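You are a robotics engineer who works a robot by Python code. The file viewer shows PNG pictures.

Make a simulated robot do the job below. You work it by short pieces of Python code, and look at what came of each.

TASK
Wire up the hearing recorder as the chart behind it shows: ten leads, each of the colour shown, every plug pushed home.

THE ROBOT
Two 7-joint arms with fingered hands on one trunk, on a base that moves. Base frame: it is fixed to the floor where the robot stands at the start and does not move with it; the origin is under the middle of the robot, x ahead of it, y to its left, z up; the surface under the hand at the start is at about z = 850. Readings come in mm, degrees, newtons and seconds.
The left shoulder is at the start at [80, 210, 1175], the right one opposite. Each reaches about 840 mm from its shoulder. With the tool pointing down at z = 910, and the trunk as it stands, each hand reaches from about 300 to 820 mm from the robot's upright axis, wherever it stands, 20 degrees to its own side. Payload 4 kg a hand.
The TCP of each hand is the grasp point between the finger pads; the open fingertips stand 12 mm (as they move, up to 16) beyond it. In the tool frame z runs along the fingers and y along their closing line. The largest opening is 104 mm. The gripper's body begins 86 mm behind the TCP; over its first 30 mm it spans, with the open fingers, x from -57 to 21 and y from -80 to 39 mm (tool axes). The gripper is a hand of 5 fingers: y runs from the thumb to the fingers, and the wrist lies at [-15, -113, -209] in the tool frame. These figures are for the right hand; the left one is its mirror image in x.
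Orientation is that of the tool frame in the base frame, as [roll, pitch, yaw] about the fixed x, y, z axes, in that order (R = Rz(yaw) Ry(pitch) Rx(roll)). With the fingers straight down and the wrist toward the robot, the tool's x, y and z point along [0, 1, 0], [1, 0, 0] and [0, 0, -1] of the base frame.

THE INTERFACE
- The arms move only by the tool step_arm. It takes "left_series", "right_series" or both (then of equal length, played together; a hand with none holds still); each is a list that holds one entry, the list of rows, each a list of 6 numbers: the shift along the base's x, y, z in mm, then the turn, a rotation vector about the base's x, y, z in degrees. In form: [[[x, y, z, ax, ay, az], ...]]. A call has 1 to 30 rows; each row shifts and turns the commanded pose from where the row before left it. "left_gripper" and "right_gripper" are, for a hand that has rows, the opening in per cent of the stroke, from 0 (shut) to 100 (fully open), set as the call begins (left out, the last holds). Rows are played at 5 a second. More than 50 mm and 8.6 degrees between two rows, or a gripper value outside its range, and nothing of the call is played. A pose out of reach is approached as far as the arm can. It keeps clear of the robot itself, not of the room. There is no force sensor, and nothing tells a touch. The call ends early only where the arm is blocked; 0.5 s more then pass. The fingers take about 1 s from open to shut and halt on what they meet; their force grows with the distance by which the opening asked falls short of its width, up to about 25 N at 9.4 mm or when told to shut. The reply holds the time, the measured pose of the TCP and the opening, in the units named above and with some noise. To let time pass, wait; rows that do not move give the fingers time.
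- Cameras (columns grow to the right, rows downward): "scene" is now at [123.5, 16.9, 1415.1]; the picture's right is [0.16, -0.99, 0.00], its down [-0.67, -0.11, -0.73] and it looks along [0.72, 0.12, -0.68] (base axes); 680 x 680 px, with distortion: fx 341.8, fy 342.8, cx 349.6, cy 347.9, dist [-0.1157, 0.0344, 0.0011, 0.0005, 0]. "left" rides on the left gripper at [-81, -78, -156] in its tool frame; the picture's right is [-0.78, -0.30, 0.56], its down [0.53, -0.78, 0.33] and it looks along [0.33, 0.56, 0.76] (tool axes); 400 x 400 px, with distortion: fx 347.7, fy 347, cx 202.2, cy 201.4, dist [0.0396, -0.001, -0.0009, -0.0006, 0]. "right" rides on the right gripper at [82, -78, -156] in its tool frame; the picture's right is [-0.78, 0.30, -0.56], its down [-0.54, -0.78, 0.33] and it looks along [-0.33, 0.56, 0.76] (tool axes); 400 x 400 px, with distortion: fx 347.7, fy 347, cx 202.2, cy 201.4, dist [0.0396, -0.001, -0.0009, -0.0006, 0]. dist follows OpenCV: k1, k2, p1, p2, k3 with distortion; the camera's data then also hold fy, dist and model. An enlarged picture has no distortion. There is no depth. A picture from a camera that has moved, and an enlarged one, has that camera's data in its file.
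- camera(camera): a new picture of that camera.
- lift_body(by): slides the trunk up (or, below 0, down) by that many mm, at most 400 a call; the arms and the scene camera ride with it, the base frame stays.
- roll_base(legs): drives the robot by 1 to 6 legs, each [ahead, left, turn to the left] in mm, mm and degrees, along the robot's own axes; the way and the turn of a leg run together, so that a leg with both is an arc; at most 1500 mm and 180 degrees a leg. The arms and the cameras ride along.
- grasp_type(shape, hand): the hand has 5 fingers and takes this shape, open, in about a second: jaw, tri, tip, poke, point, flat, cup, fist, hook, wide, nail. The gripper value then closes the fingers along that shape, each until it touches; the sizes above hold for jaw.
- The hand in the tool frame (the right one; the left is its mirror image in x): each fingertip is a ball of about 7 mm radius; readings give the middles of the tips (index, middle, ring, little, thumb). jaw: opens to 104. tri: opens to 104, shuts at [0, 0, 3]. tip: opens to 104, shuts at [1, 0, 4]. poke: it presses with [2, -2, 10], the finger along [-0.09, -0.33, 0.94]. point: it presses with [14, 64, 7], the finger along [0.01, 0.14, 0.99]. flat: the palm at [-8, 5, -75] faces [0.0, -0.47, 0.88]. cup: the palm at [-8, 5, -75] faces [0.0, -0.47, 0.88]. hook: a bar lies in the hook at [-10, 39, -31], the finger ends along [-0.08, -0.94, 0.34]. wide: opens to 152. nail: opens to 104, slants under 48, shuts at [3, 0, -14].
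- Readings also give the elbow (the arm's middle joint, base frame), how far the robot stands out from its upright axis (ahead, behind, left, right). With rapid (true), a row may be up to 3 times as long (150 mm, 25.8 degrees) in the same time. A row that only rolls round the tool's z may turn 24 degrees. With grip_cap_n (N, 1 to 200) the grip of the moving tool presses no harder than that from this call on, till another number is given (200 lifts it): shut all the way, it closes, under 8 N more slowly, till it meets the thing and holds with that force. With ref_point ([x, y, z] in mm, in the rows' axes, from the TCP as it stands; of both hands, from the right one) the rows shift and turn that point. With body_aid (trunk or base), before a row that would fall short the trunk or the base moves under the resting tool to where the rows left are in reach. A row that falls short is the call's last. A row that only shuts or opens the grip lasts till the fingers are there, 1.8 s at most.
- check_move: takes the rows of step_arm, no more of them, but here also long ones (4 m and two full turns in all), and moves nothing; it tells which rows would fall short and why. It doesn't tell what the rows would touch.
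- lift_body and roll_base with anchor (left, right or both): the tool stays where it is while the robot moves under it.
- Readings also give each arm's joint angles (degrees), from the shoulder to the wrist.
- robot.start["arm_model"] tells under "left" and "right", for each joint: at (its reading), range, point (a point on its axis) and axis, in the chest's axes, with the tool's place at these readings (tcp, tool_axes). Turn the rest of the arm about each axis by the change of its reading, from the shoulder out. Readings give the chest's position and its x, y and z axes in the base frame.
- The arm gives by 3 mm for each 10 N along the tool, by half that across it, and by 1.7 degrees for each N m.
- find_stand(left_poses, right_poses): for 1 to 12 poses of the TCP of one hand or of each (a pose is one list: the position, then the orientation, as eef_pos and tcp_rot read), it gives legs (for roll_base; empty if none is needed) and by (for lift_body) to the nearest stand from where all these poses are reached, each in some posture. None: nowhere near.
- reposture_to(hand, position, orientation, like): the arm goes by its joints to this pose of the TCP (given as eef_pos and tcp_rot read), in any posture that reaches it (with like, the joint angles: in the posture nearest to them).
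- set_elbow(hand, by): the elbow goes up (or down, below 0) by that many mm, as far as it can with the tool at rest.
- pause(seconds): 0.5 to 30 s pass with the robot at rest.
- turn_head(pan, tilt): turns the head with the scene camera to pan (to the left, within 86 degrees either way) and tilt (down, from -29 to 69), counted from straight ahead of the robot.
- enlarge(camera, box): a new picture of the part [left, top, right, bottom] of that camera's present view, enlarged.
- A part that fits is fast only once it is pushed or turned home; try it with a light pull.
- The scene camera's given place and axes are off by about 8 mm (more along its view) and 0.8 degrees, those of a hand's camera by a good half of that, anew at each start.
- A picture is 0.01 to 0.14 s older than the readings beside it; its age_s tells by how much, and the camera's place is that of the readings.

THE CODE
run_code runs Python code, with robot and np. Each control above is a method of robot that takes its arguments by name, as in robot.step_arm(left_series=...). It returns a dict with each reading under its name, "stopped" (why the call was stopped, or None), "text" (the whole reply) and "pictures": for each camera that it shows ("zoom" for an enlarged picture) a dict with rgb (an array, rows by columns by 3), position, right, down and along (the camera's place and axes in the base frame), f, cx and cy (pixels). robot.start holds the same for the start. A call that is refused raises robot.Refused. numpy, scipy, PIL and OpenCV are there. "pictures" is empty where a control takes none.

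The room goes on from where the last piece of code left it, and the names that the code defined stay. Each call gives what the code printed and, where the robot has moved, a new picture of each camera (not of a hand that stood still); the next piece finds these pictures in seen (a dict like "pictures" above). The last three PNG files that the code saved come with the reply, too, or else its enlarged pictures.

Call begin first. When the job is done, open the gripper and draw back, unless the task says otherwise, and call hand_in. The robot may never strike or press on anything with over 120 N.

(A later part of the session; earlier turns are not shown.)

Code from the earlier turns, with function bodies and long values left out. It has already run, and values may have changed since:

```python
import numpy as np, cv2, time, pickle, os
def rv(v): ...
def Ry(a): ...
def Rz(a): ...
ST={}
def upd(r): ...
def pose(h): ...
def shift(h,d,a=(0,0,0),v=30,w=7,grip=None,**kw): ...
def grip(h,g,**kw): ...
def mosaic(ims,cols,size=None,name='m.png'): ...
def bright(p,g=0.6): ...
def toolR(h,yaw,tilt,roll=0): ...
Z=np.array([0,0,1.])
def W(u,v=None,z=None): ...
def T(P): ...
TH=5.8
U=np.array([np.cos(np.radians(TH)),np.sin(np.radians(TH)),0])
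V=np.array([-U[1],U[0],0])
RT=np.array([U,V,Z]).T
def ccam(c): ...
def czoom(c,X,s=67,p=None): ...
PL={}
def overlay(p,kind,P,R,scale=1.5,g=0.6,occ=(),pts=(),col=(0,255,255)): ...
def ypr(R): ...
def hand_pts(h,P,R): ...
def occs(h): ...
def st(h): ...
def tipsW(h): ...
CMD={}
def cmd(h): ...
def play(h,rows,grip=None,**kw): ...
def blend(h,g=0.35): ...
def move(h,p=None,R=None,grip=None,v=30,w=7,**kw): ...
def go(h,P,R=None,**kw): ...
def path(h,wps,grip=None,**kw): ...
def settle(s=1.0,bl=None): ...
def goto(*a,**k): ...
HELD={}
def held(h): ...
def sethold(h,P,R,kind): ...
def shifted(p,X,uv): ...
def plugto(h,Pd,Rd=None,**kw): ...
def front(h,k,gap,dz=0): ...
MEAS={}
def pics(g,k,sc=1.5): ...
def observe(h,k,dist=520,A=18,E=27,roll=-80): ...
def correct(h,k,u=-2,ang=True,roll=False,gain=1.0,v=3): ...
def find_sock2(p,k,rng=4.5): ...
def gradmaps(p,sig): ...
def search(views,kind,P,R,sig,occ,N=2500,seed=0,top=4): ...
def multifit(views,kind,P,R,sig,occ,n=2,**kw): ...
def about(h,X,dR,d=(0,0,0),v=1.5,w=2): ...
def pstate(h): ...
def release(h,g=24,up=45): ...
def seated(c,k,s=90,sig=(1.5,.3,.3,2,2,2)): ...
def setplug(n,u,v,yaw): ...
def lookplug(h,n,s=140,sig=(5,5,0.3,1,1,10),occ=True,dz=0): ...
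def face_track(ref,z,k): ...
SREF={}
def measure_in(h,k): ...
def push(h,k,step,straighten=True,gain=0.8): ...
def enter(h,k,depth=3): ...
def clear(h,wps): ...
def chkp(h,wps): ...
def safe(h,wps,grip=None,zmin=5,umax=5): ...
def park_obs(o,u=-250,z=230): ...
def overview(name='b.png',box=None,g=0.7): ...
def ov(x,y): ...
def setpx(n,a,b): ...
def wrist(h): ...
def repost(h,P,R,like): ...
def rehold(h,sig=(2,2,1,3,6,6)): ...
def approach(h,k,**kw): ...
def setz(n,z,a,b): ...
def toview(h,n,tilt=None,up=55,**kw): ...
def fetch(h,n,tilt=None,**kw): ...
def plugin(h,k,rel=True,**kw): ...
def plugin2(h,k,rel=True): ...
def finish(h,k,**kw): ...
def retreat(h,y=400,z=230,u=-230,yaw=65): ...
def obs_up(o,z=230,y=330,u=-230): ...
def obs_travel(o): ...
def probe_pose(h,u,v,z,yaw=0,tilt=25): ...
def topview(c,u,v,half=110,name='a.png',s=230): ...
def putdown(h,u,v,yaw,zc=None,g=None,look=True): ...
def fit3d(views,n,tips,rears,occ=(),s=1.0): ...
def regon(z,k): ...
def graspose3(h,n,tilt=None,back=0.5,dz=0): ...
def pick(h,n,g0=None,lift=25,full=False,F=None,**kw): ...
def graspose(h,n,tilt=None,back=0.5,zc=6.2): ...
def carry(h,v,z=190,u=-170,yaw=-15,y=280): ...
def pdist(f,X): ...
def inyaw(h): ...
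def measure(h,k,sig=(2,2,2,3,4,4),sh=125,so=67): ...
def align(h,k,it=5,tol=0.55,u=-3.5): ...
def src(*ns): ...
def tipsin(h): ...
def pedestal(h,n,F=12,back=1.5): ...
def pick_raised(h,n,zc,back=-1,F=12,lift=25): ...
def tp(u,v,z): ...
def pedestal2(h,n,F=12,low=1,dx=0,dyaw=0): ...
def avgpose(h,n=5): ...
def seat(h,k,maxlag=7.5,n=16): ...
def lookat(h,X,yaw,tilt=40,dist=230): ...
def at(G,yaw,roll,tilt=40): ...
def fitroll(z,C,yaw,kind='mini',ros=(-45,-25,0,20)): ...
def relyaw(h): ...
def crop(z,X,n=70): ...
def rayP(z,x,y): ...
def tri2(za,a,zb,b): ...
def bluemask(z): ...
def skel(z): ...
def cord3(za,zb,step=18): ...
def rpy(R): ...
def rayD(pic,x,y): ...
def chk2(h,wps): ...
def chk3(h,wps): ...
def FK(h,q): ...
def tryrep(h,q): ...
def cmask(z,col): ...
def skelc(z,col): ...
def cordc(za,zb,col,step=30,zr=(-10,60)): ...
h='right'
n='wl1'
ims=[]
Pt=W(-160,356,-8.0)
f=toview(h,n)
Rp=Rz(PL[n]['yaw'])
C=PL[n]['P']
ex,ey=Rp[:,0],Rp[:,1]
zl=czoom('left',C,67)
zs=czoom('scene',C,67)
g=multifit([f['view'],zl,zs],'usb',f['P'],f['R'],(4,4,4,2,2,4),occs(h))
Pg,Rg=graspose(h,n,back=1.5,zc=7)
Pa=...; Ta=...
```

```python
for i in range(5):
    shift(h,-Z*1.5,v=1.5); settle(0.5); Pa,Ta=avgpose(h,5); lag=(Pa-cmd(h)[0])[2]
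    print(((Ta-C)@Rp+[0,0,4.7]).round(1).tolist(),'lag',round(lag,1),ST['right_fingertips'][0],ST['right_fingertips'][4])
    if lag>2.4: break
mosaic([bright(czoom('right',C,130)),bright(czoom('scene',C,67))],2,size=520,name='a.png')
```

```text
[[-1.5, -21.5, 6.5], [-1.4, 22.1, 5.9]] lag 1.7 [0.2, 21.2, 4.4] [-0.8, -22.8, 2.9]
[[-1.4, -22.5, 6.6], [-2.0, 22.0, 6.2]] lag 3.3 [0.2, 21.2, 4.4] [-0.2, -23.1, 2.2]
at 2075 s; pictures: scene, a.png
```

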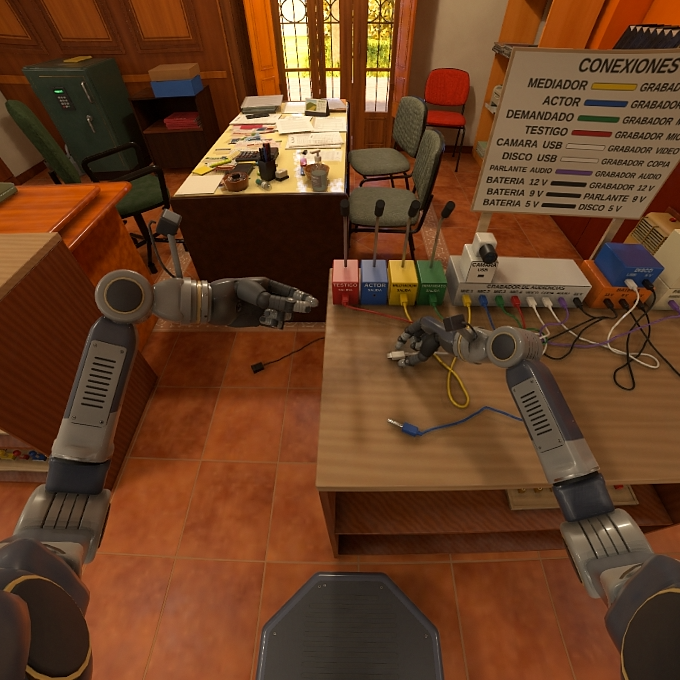

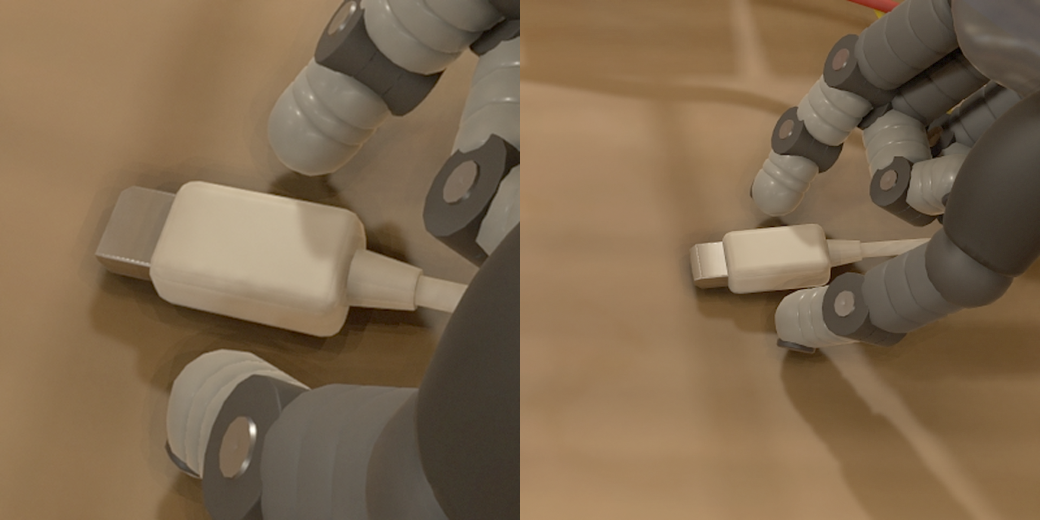

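```python
P,R=cmd(h); th=tipsW(h)[4]; dR=rv(ex*2.5); path(h,[(th+dR@(P-th)+Z*0.8,dR@R,1,1.5)]); settle(0.6); Pa,Ta=avgpose(h,4)
print(((Ta-C)@Rp+[0,0,4.7]).round(1).tolist(),'lag',round((Pa-cmd(h)[0])[2],1)); s0=czoom('scene',C,67)
grip(h,0,grip_cap_n=9); settle(0.8); Pa,Ta=avgpose(h,3); print('closed',((Ta-C)@Rp+[0,0,4.7]).round(1).tolist(),ST['right_gripper_width'])
zr=czoom(h,f['P']-6*f['R'][:,0],115); g=multifit([zr],'usb',f['P'],f['R'],(2,2.5,0.5,3,2,5),occs(h)); sethold(h,g['P'],g['R'],'usb'); HELD[h]['name']=n
shift(h,Z*14,v=4); settle(0.6,h); g=rehold(h); print('tips',tipsin(h).tolist(),'ypr',ypr(g['R']).round(1),ST['right_fingertips'][0],ST['right_fingertips'][4])
s1=czoom('scene',C+Z*10,67); mosaic([bright(s0),g['im'],bright(s1)],3,size=520,name='a.png')
```

```text
[[-2.3, -22.1, 5.1], [-2.9, 22.4, 6.0]] lag 2.3
closed [[-2.8, -11.4, 5.0], [-4.4, 16.2, 5.5]] 14.7
rehold q [0.95] turned [ 0.2  3.5 -1. ] shift [-0.3  0.1 -1.2] w 13.1
tips [[-15.2, -13.6, 1.0], [-16.8, 14.5, 0.1]] ypr [94.4 -4.6  0.7] [2.1, 11.7, 3.8] [0.4, -16.4, 3.4]
at 2084 s; pictures: scene, right, a.png
```

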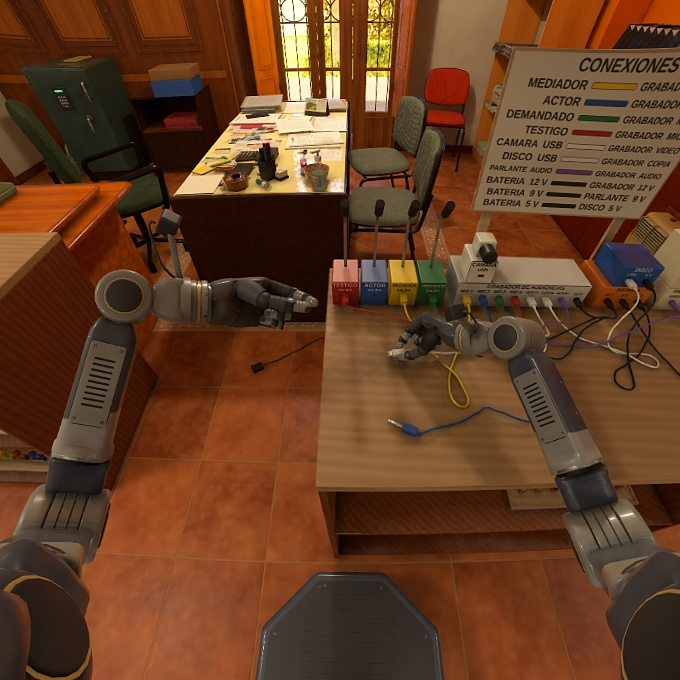

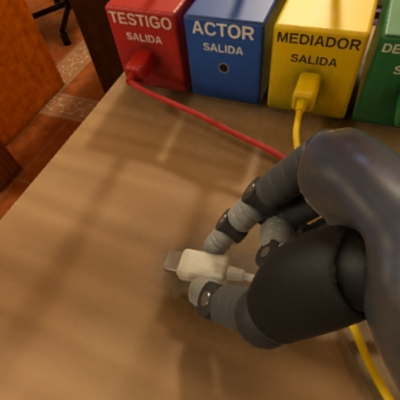

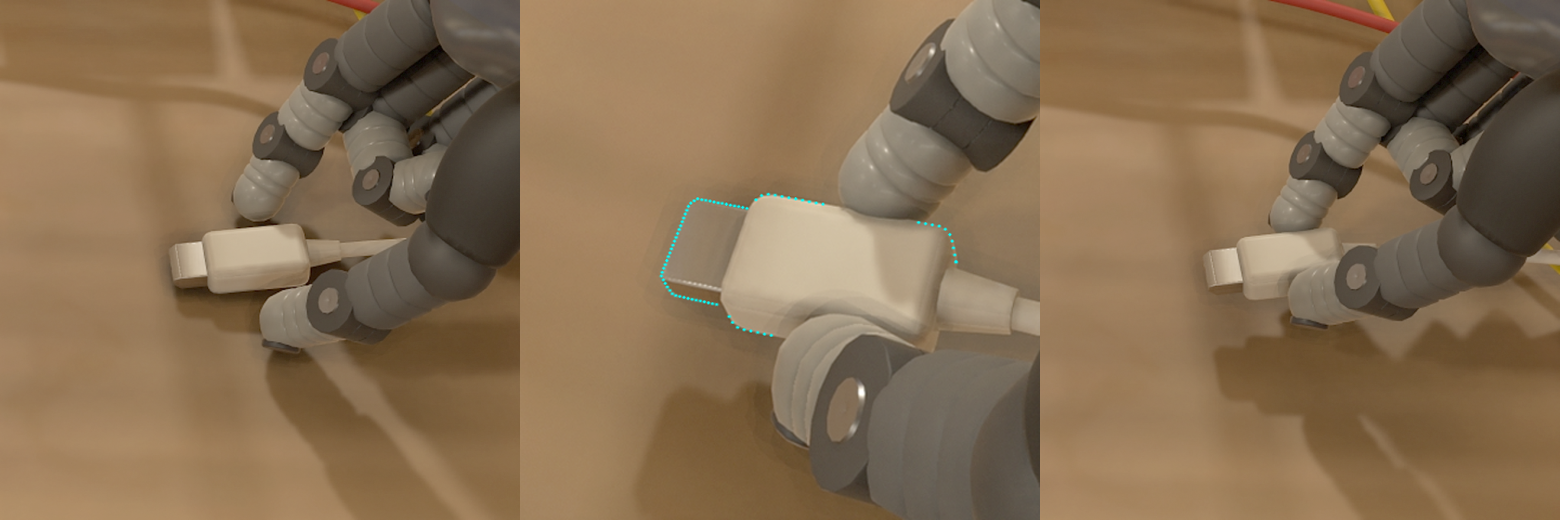

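```python
k='CAM'; observe(h,k); settle(0.6,'left'); st('left')
r=upd(robot.set_elbow(hand='right',by=45)); CMD.clear(); settle(0.5); st(h)
ims=[]
for (u_,v_,z_,y_) in [(-140,335,52,78),(-95,280,66,48),(-62,205,78,18)]:
    P,R=plugto(h,W(u_,v_,z_),Rz(TH+y_)); safe(h,[(P,R,8,4)]); settle(0.6,h); g=rehold(h); t=tipsin(h); print('tips',t.tolist(),'ypr',ypr(g['R']).round(1)); ims.append(g['im'])
    if g['q'][0]<0.6 or t[:,2].mean()>2.5: break
st(h); mosaic(ims,3,size=480,name='a.png')
```

```text
left tcp [-176.   443.3  214.7] w 22.7 q [ 31.  52. -48.  81.  90. -65.  67.] elb [-471.  787.  130.]
right tcp [-159.1  343.    20.1] w 13.1 q [ 49.  50. -75.  82.  70. -48.  27.] elb [-526.   51.  130.]
rehold q [0.96] turned [ 0.7 -1.1  0.4] shift [-0.   0.7  0.2] w 14.8
tips [[-15.3, -14.1, 1.3], [-18.9, 14.1, 0.1]] ypr [78.5  0.9  0.7]
rehold q [0.88] turned [-0.4 -1.6 -0.2] shift [ 0.3 -0.8  0.7] w 14.8
tips [[-15.5, -13.3, 0.9], [-19.3, 14.9, 0.0]] ypr [47.6  1.7 -0.6]
rehold q [0.82] turned [-0.4 -6.7 -4.3] shift [0.1 0.6 1.5] w 15.8
tips [[-14.5, -15.0, 1.1], [-18.0, 13.6, 2.0]] ypr [13.9  6.5 -0.2]
right tcp [-80.3 197.3  81.7] w 15.8 q [ 33.  47. -58.  87.  -5. -80. 113.] elb [-494.  106.  113.]
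at 2095 s; pictures: scene, right, left, a.png
```

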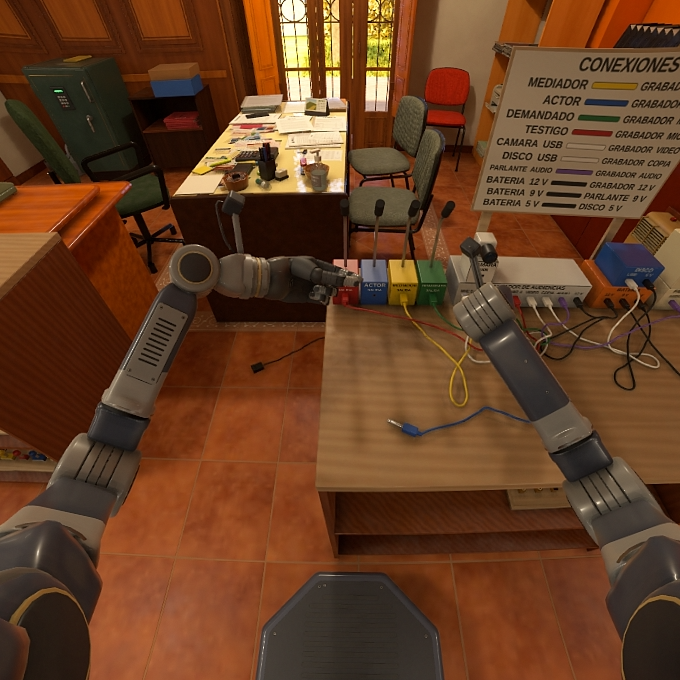

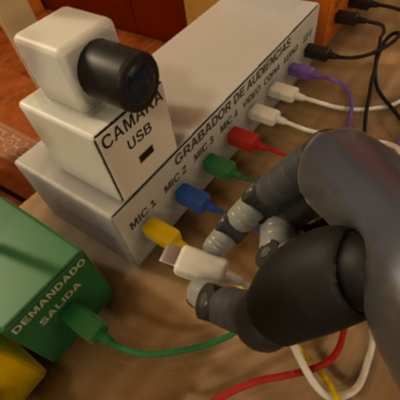

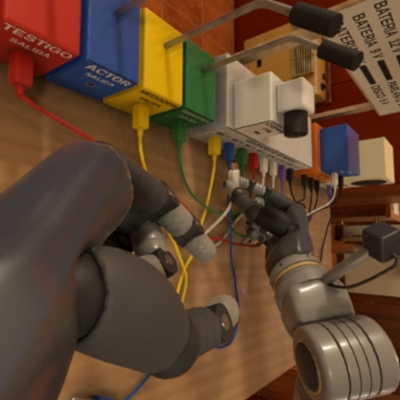

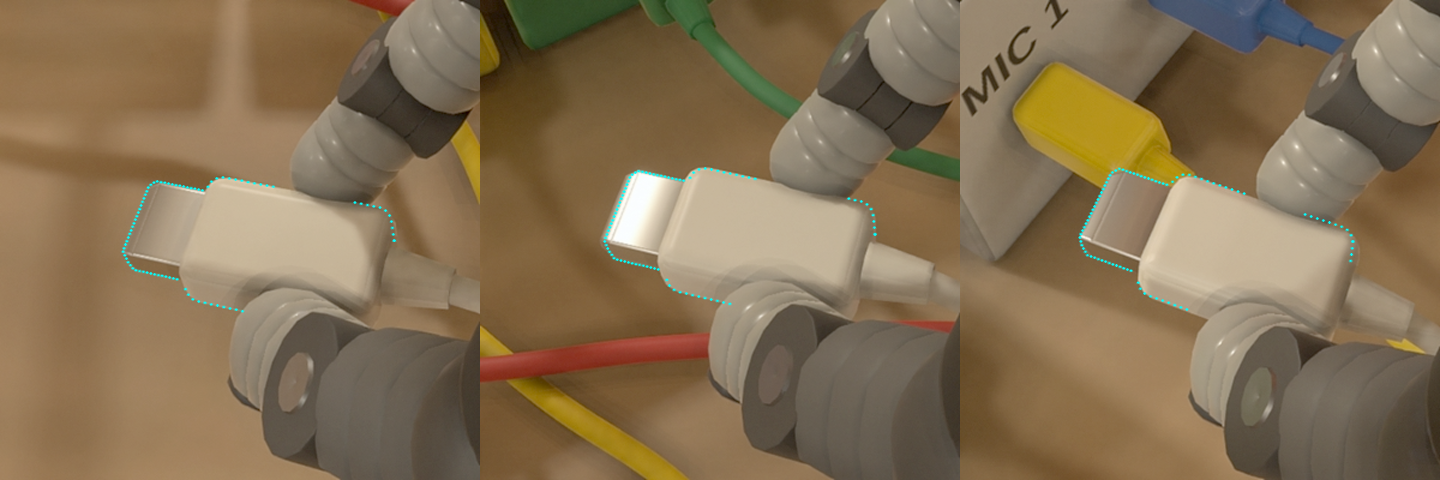

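```python
P,R=plugto(h,front(h,k,26,-4)); safe(h,[(P,R,6,3)]); settle(0.6,h); g=rehold(h); print(tipsin(h).tolist(),ypr(g['R']).round(1))
P,R=plugto(h,front(h,k,9)); safe(h,[(P,R,4,3)],umax=12); settle(0.8,h); st(h)
g=measure(h,k,sig=(2.5,2.5,2.5,3,4,4)); print(tipsin(h).tolist())
ims=pics(MEAS[h],k,1.3); ims.append(bright(czoom('left',W(-90,170,50),140))); mosaic(ims,3,size=520,name='a.png')
```

```text
rehold q [0.87] turned [-0.2 -7.  -2.6] shift [1.3 0.  2.3] w 15.5
[[-15.4, -15.1, 0.2], [-20.8, 12.4, 0.7]] [-2.6  7.  -0. ]
right tcp [-38.1 152.5  94.8] w 14.7 q [ 21.  63. -50.  61.   3. -90. 110.] elb [-424.  124.  180.]
tip [-9.73 -3.    6.12] ypr [-3.3  5.3 -0.7] q [0.81 0.53] | side 0.98 hold 0.88 [-1.7  3. ] 
[[-14.3, -15.4, -3.1], [-19.3, 11.5, -0.8]]
at 2105 s; pictures: scene, right, a.png
```

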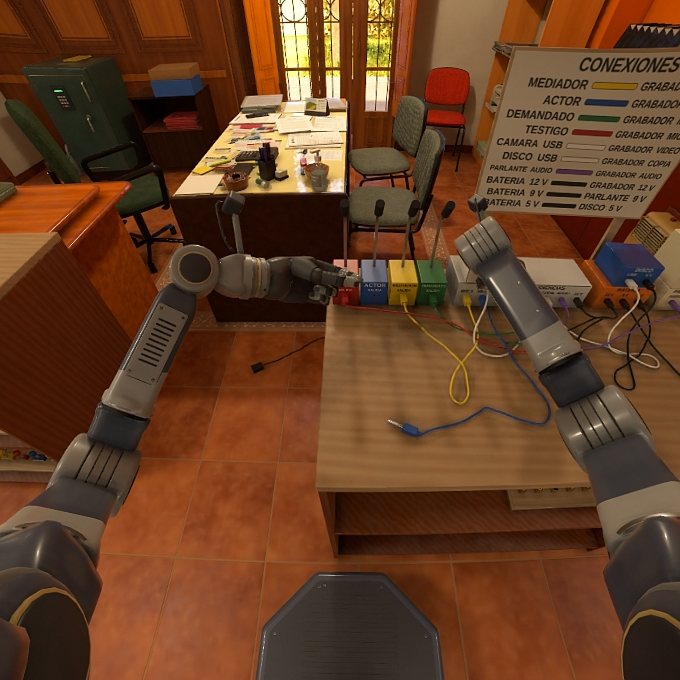

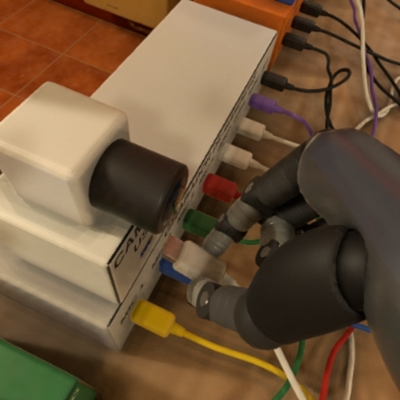

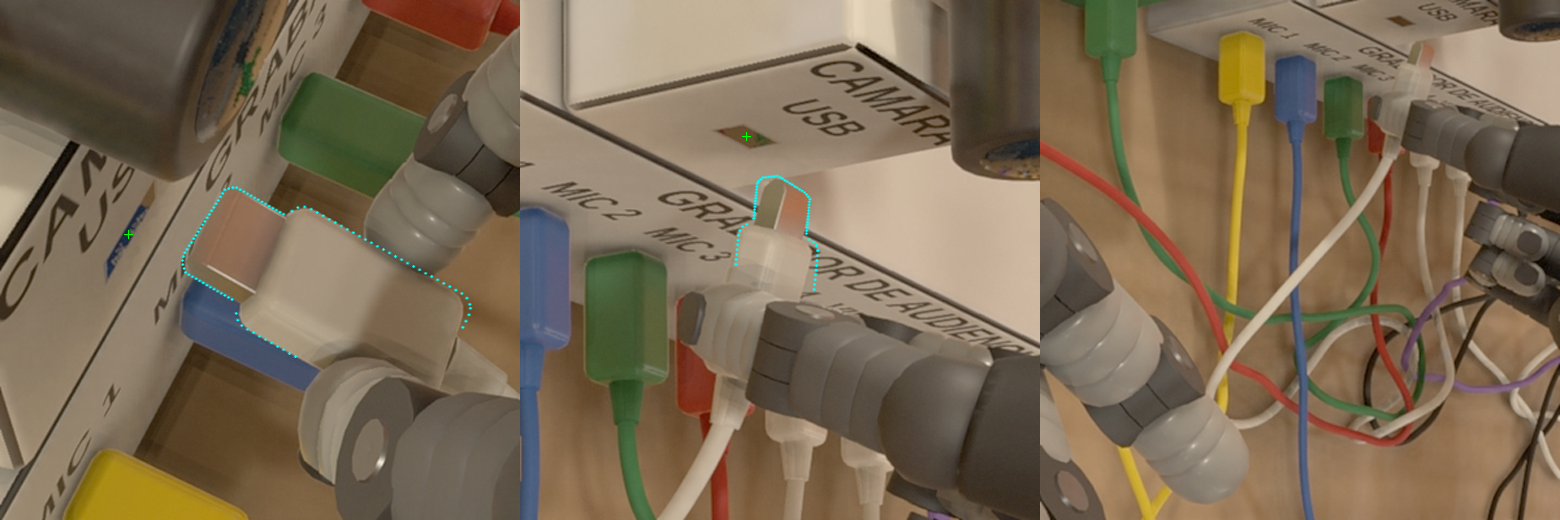

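```python
P,R=pose(h); Rt_=RT.T@R; print('tilt',np.degrees(np.arctan2(Rt_[0,2],-Rt_[2,2])).round(1),'xaxis',Rt_[:,0].round(2))
hp,r=hand_pts(h,P,R); print(np.c_[T(hp),r].round())
zl=czoom('left',W(-30,200,200),260); zs=czoom('scene',W(-20,220,220),130)
mosaic([bright(zl),bright(zs)],2,size=680,name='a.png')
```

```text
tilt 28.3 xaxis [0.87 0.09 0.48]
[[ -37.  153.   92.   14.]
 [ -49.  126.  121.   12.]
 [ -60.  114.  154.   14.]
 [ -59.  185.  126.   12.]
 [ -77.  197.  168.   22.]
 [ -91.  121.  115.   12.]
 [-113.  128.  143.   16.]
 [ -95.  155.  167.   40.]
 [-118.  192.  203.   42.]
 [-163.  249.  273.   55.]
 [ -47.  227.  278.   32.]
 [ -89.  229.  267.   20.]]
at 2105 s; pictures: a.png
```

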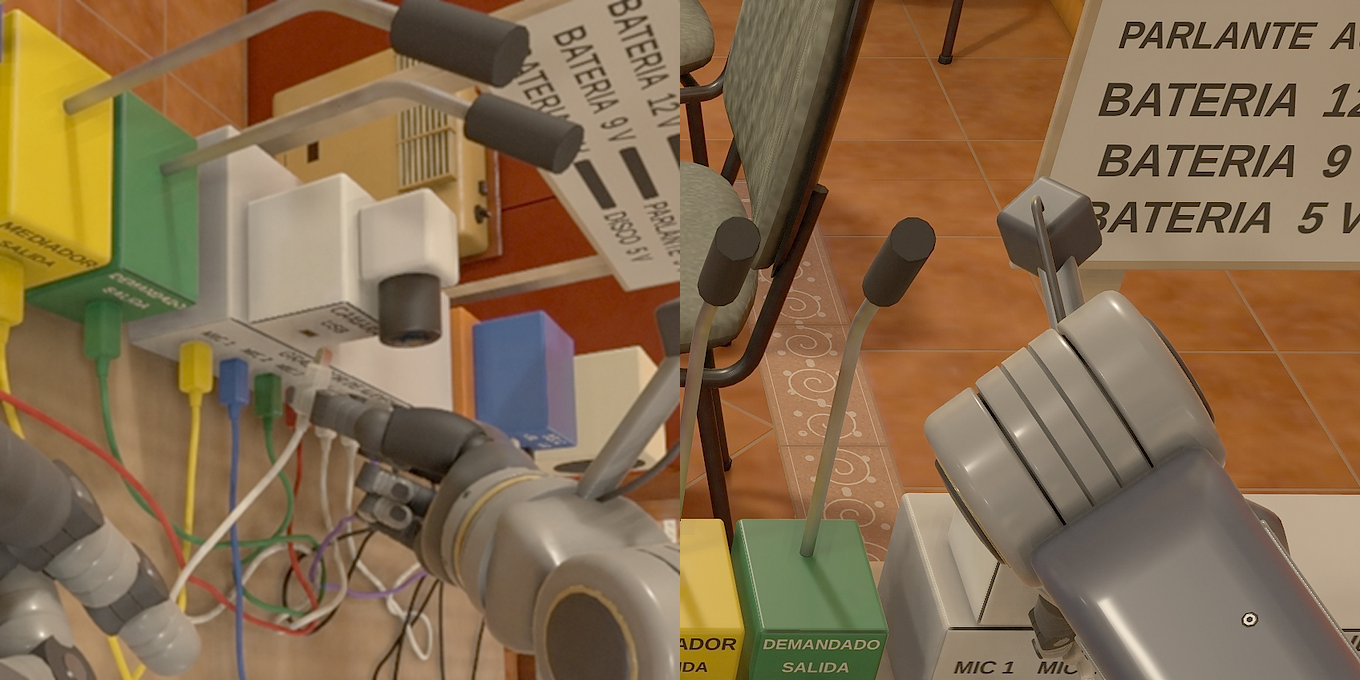

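```python
s=400/680
for nm,a,b in [('DEM head top',(570*s,148*s),(915-680,238)),('DEM head base',(472*s,120*s),(880-680,295)),('MED head top',(512*s,55*s),(738-680,238))]:
    X_,e=tri2(zl,a,zs,b); print(nm,T(X_).round(),round(e,1))
def onv(z,px,v):
    p,d=rayP(z,*px); t=(v-T(p)[1])/(d@V); return T(p+t*d).round()
print('lens front',onv(zl,(412*s,338*s),156),'lens base',onv(zl,(408*s,280*s),156))
print('cam',T(ccam('right')['position']).round())
```

```text
DEM head top [ 17. 254. 249.] 1.8
DEM head base [ 39. 256. 215.] 2.5
MED head top [ 17. 324. 249.] 2.1
lens front [-10. 156. 148.] lens base [ 22. 156. 147.]
cam [-45. 230. 271.]
at 2105 s; pictures: none, as the robot has not moved
```

```python
def tiltof(h):
    Rt_=RT.T@pose(h)[1]; return round(float(np.degrees(np.arctan2(Rt_[0,2],-Rt_[2,2]))),1)
SREF[k]=g['views'][1]
correct(h,k,-6,ang=True,roll=True,gain=1.0); settle(0.9)
g=measure(h,k,sig=(2.5,2.5,2.5,3,4,4)); print(tipsin(h).tolist(),'tilt',tiltof(h),ST['right_fingertips'][0],ST['right_fingertips'][4])
ims=pics(MEAS[h],k,1.3); ims.append(bright(czoom('left',W(-90,170,50),140))); mosaic(ims,3,size=520,name='a.png')
```

```text
tip [-6.53 -0.37  4.26] ypr [-3.3  6.2 -0.4] q [0.68 0.5 ] | side 0.96 hold 0.43 [1.9 6.3] trk 0.57 [-1.7  0.6] BAD
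[[-13.7, -19.1, -5.9], [-20.3, 9.7, -2.8]] tilt 23.0 [1.6, 13.4, 4.3] [1.9, -16.3, 3.4]
at 2108 s; pictures: scene, right, a.png
```

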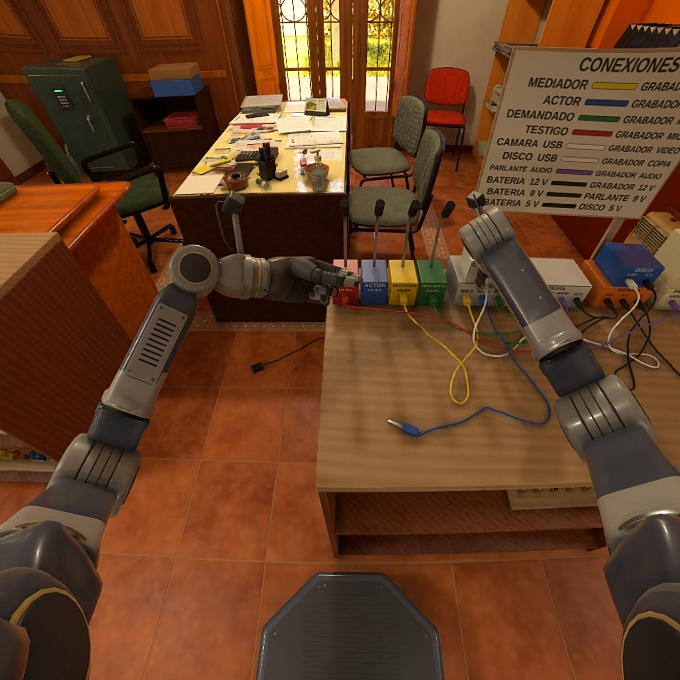

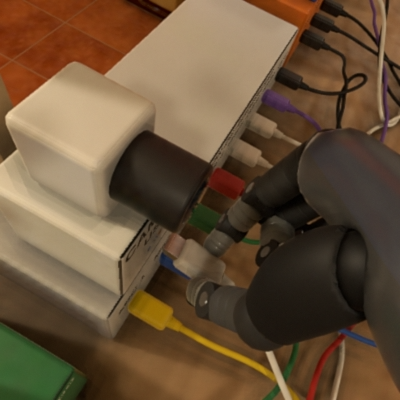

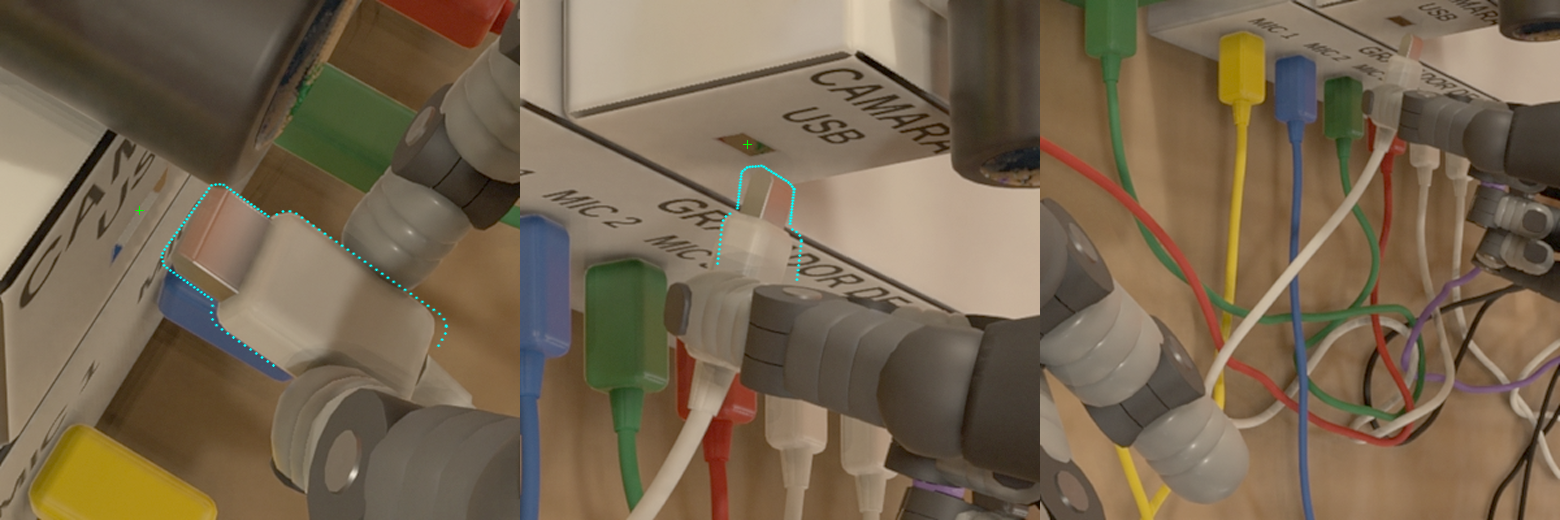

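```python
P,R=cmd(h); path(h,[(P-U*25,None,4,3)]); settle(0.5,h); g=rehold(h,sig=(2,2,2,4,6,6)); print(tipsin(h).tolist(),ypr(g['R']).round(1)); ims=[g['im']]
for (u_,v_,z_,y_,p_) in [(-62,205,75,15,15),(-95,280,62,48,10),(-145,335,45,80,6),(-160,355,28,90,3)]:
    P,R=plugto(h,W(u_,v_,z_),Rz(TH+y_)@Ry(-p_)); safe(h,[(P,R,8,4)]); settle(0.6,h); g=rehold(h,sig=(2,2,1.5,4,7,7)); t=tipsin(h); print('tips',t.tolist(),'ypr',ypr(g['R']).round(1),'tilt',tiltof(h)); ims.append(g['im'])
    if g['q'][0]<0.55: break
st(h); mosaic(ims,5,size=320,name='a.png')
```

```text
rehold q [0.71] turned [-0.2  2.  -0.6] shift [-0.7 -0.4 -1.7] w 15.2
[[-13.3, -18.5, -4.4], [-21.1, 9.5, -2.2]] [-3.9  3.5 -0.6]
rehold q [0.6] turned [-0.2 -1.9  0.4] shift [-0.7 -0.3  0.7] w 13.7
tips [[-12.9, -18.1, -4.7], [-20.8, 9.4, -2.3]] ypr [15.1 16.9 -0.3] tilt 30.8
rehold q [0.75] turned [-0.5  0.7  1.7] shift [ 0.3 -1.8 -0.4] w 14.5
tips [[-13.6, -15.8, -5.1], [-20.2, 10.6, -0.8]] ypr [49.6  9.1 -0.7] tilt 12.0
rehold q [0.76] turned [-0.3  1.6  0. ] shift [ 0.4  1.  -1.2] w 15.4
tips [[-14.3, -15.6, -4.7], [-20.4, 10.9, -0.9]] ypr [80.1  4.5 -0.3] tilt -4.5
rehold q [0.7] turned [-0.7  2.4  1. ] shift [-0.5 -2.5 -0.6] w 15.4
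tips [[-13.9, -12.8, -4.8], [-19.6, 13.8, -0.9]] ypr [91.2  0.7 -1. ] tilt -9.0
right tcp [-155.6  335.9   27.5] w 15.4 q [ 38.  54. -64.  79.  59. -65.  23.] elb [-486.   75.  139.]
at 2120 s; pictures: scene, right, a.png
```

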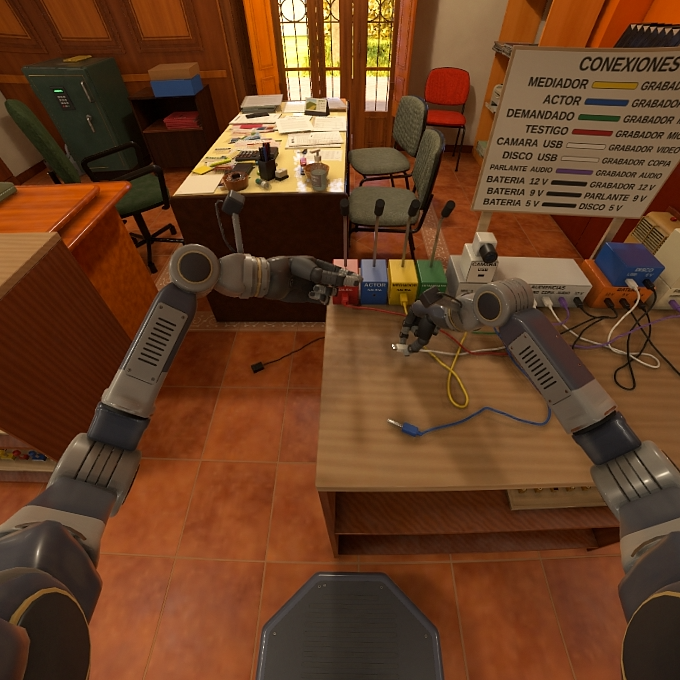

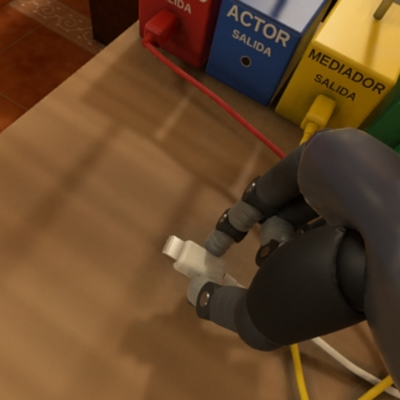

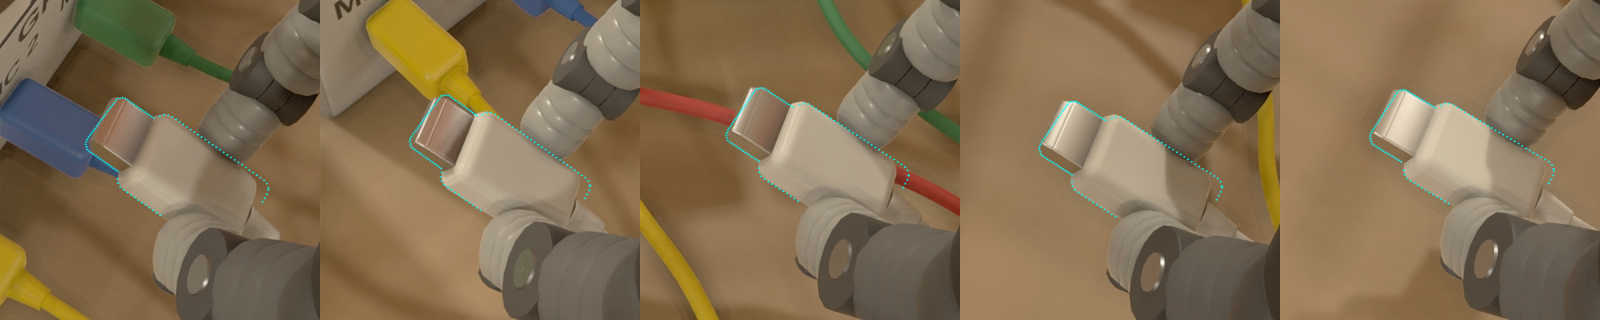

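```python
Ph,Rh=held(h); zr=czoom(h,Ph-8*Rh[:,0],120); zs=czoom('scene',Ph-8*Rh[:,0],67); best=None
for dpit in (0,10,20):
    R0=Rh@Ry(-dpit); P0=Ph-Rh[:,0]*15+R0[:,0]*15-Z*2
    g=multifit([zr],'usb',P0,R0,(2,2,2,4,6,6),occs(h)); print(dpit,g['q'],ypr(g['R']).round(1),((tipsW(h)[[0,4]]-g['P'])@g['R']).round(1).tolist())
    if best is None or g['q'][0]>best['q'][0]: best=g
g=best; mosaic([overlay(zr,'usb',g['P'],g['R'],1.3,occ=occs(h)),bright(zs)],2,size=520,name='a.png')
sethold(h,g['P'],g['R'],'usb'); HELD[h]['name']=n
P,R=plugto(h,W(-162,362,12),Rz(TH+92)); safe(h,[(P,R,4,3)],zmin=0); settle(0.6); Pa,Ta=avgpose(h,3); dzz=T(Ta)[:,2].min()-7.0; print(T(Ta).round(1).tolist())
shift(h,-Z*dzz,v=2); settle(0.5); grip(h,28,grip_cap_n=200); settle(0.6); HELD.pop(h); setplug(n,-162,348,92)
shift(h,Z*45,v=8); retreat(h); settle(0.8); im=overview('b.png')
```

```text
0 [0.75] [91.   0.5 -0.9] [[-14.1, -12.2, -3.1], [-19.9, 14.3, 0.7]]
10 [0.73] [95.6 10.7 -1.4] [[-15.7, -12.0, -2.9], [-18.7, 14.9, 1.8]]
20 [0.78] [99.5 19.8 -3.2] [[-17.1, -11.7, -2.2], [-17.7, 15.2, 3.1]]
[[-149.8, 344.9, 10.5], [-178.9, 343.3, 15.3]]
at 2134 s; pictures: scene, right, a.png, b.png
```

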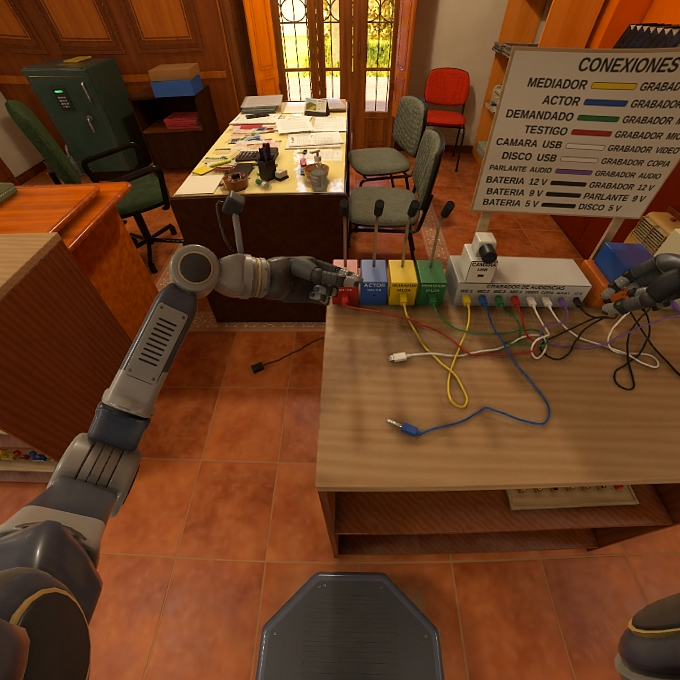

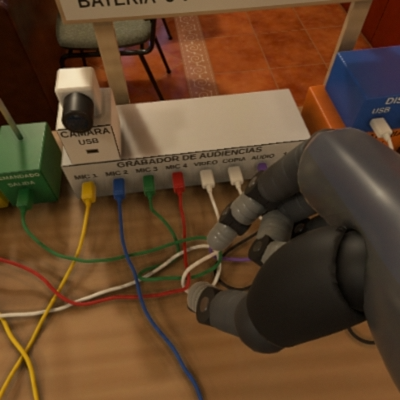

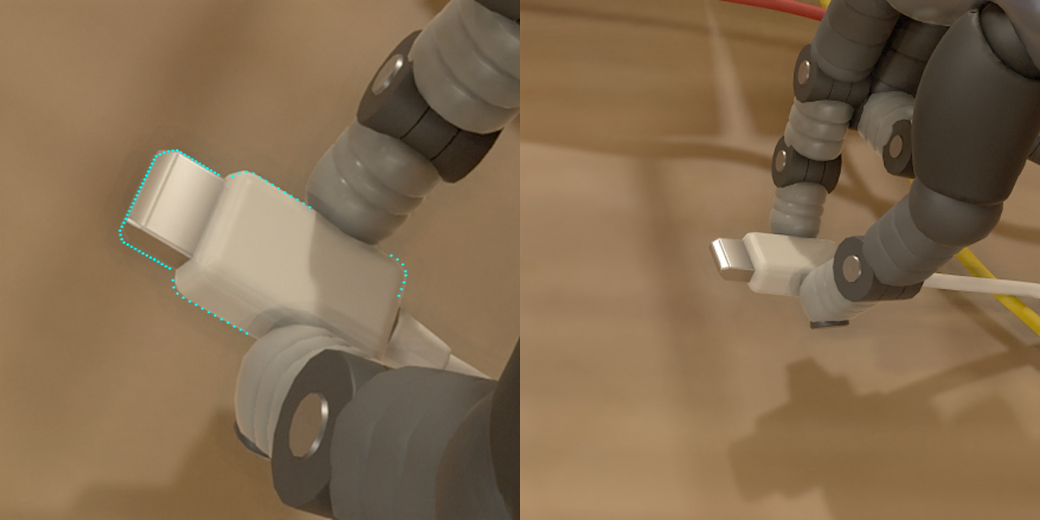

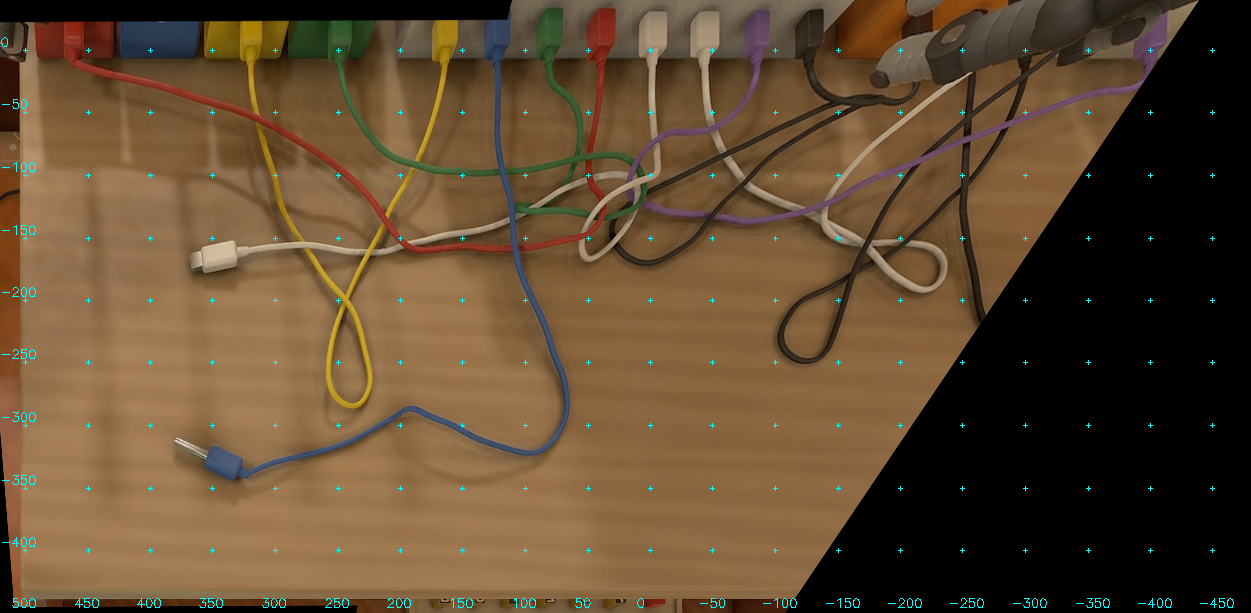

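```python
Rr=toolR(h,TH+25,32); grip(h,0,grip_cap_n=5)
wps=[(W(-215,230,130),Rr),(W(-205,278,50),Rr,20,6),(W(-205,278,11.5),Rr,8,5)]
safe(h,wps); settle(0.7,h); Pa,Ta=avgpose(h,3); print(T(Ta).round(1).tolist()); dz_=8.0-T(Ta)[:,2].min(); shift(h,Z*dz_,v=2)
z1=ccam('right')
shift(h,-V*110+U*8,v=5); settle(0.8); z2=ccam('right')
shift(h,V*8,v=4); shift(h,Z*55+V*6,v=8); retreat(h); settle(0.8); mosaic([bright(z1),bright(z2)],2,size=480,name='a.png'); im=overview('b.png')
```

```text
[[-201.6, 274.9, 8.3], [-207.0, 283.0, 9.1]]
at 2154 s; pictures: scene, a.png, b.png
```

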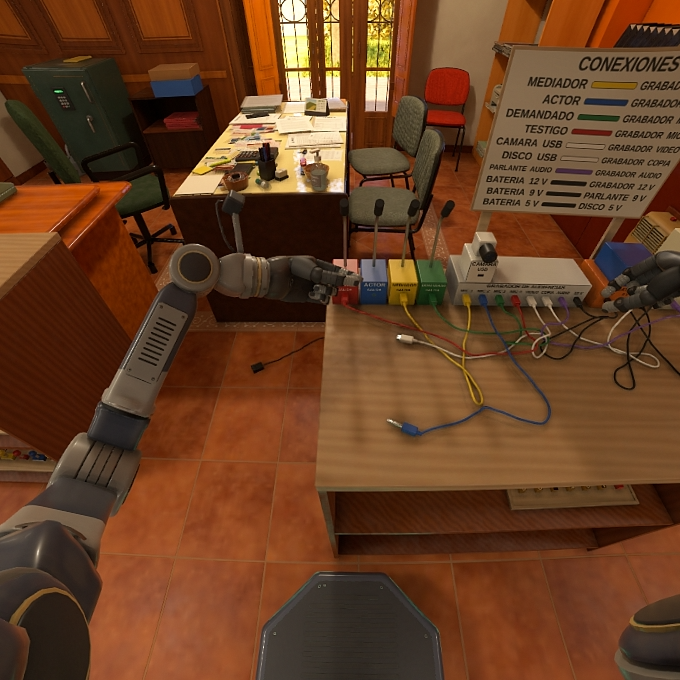

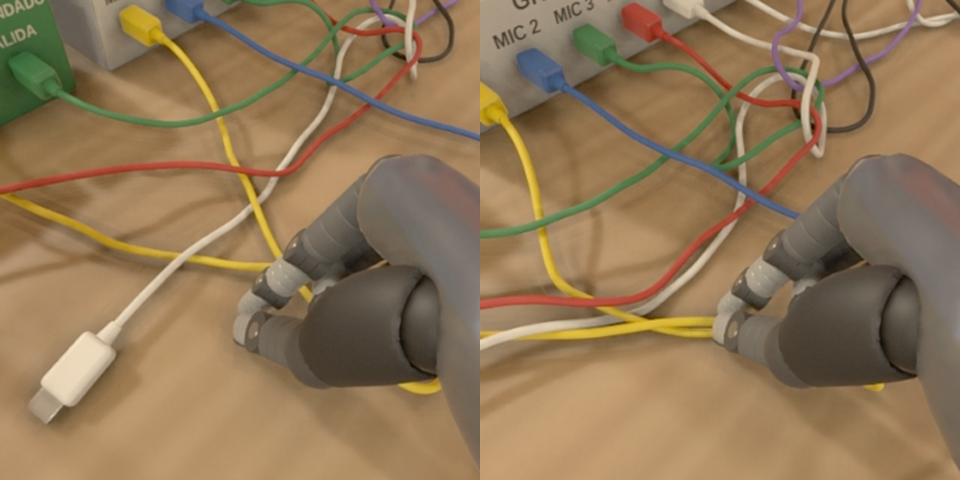

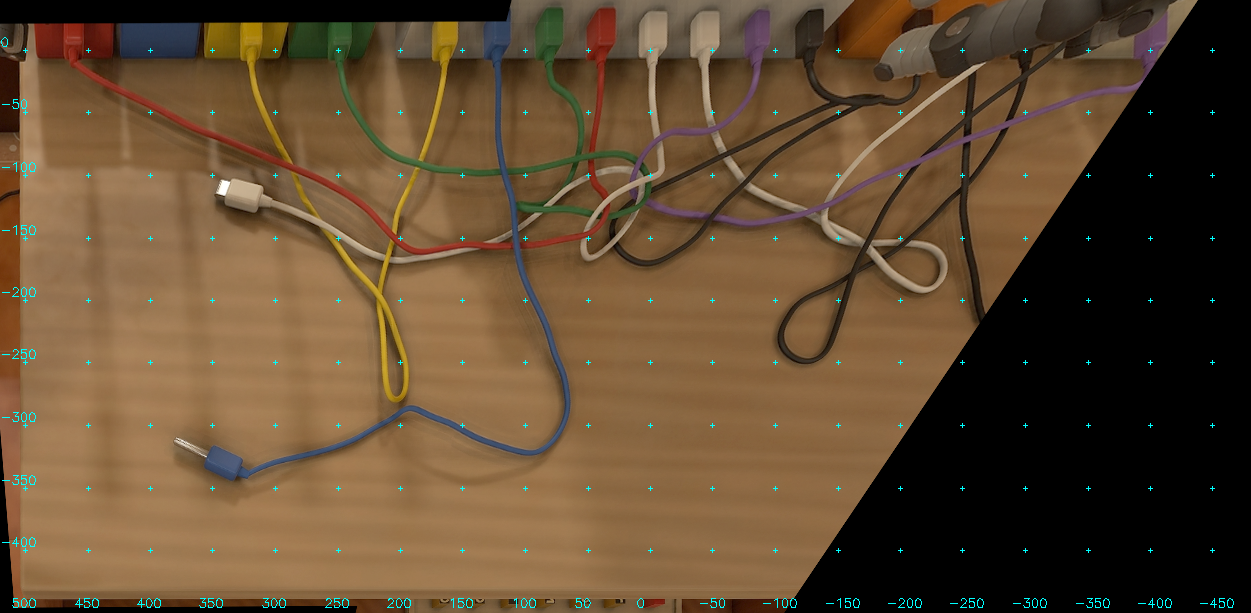

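```python
setpx('wl1',(245,196),(217,190)); f=toview(h,n,tilt=47)
C=PL[n]['P']; Rp=Rz(PL[n]['yaw']); ex,ey=Rp[:,0],Rp[:,1]
zs=czoom('scene',C-ex*10,67); zr=czoom(h,C-ex*10,170)
gs=multifit([zs],'usb',C+ex*13.4,Rp,(3,3,0.5,6,6,6),[]); print('scene',T(gs['P']).round(1),ypr(gs['R']).round(1),gs['q'])
g2=multifit([zr,zs],'usb',C+ex*13.4,Rp,(3,3,2,6,6,6),occs(h)); print('both',T(g2['P']).round(1),ypr(g2['R']).round(1),g2['q'])
mosaic([f['im'],bright(zr),bright(zs)],3,size=520,name='a.png')
```

```text
wl1 [-117.  324.] 78
right tcp [-139.3  296.    43.4] w 29.6 q [ 52.  36. -60.  88.  52. -50.  37.] elb [-570.   92.   73.]
wl1 C [-115.1  322.5    4.7] ypr [72.1 -0.1  0.1] q [0.79] [148] moved [ 1.7 -1.5  0. ]
scene [-111.3  337.3    3.8] [72.  -3.7  1.6] [0.82]
both [-109.1  337.     1.5] [70.6 -5.1  0.8] [0.81 0.83]
at 2158 s; pictures: scene, right, a.png
```

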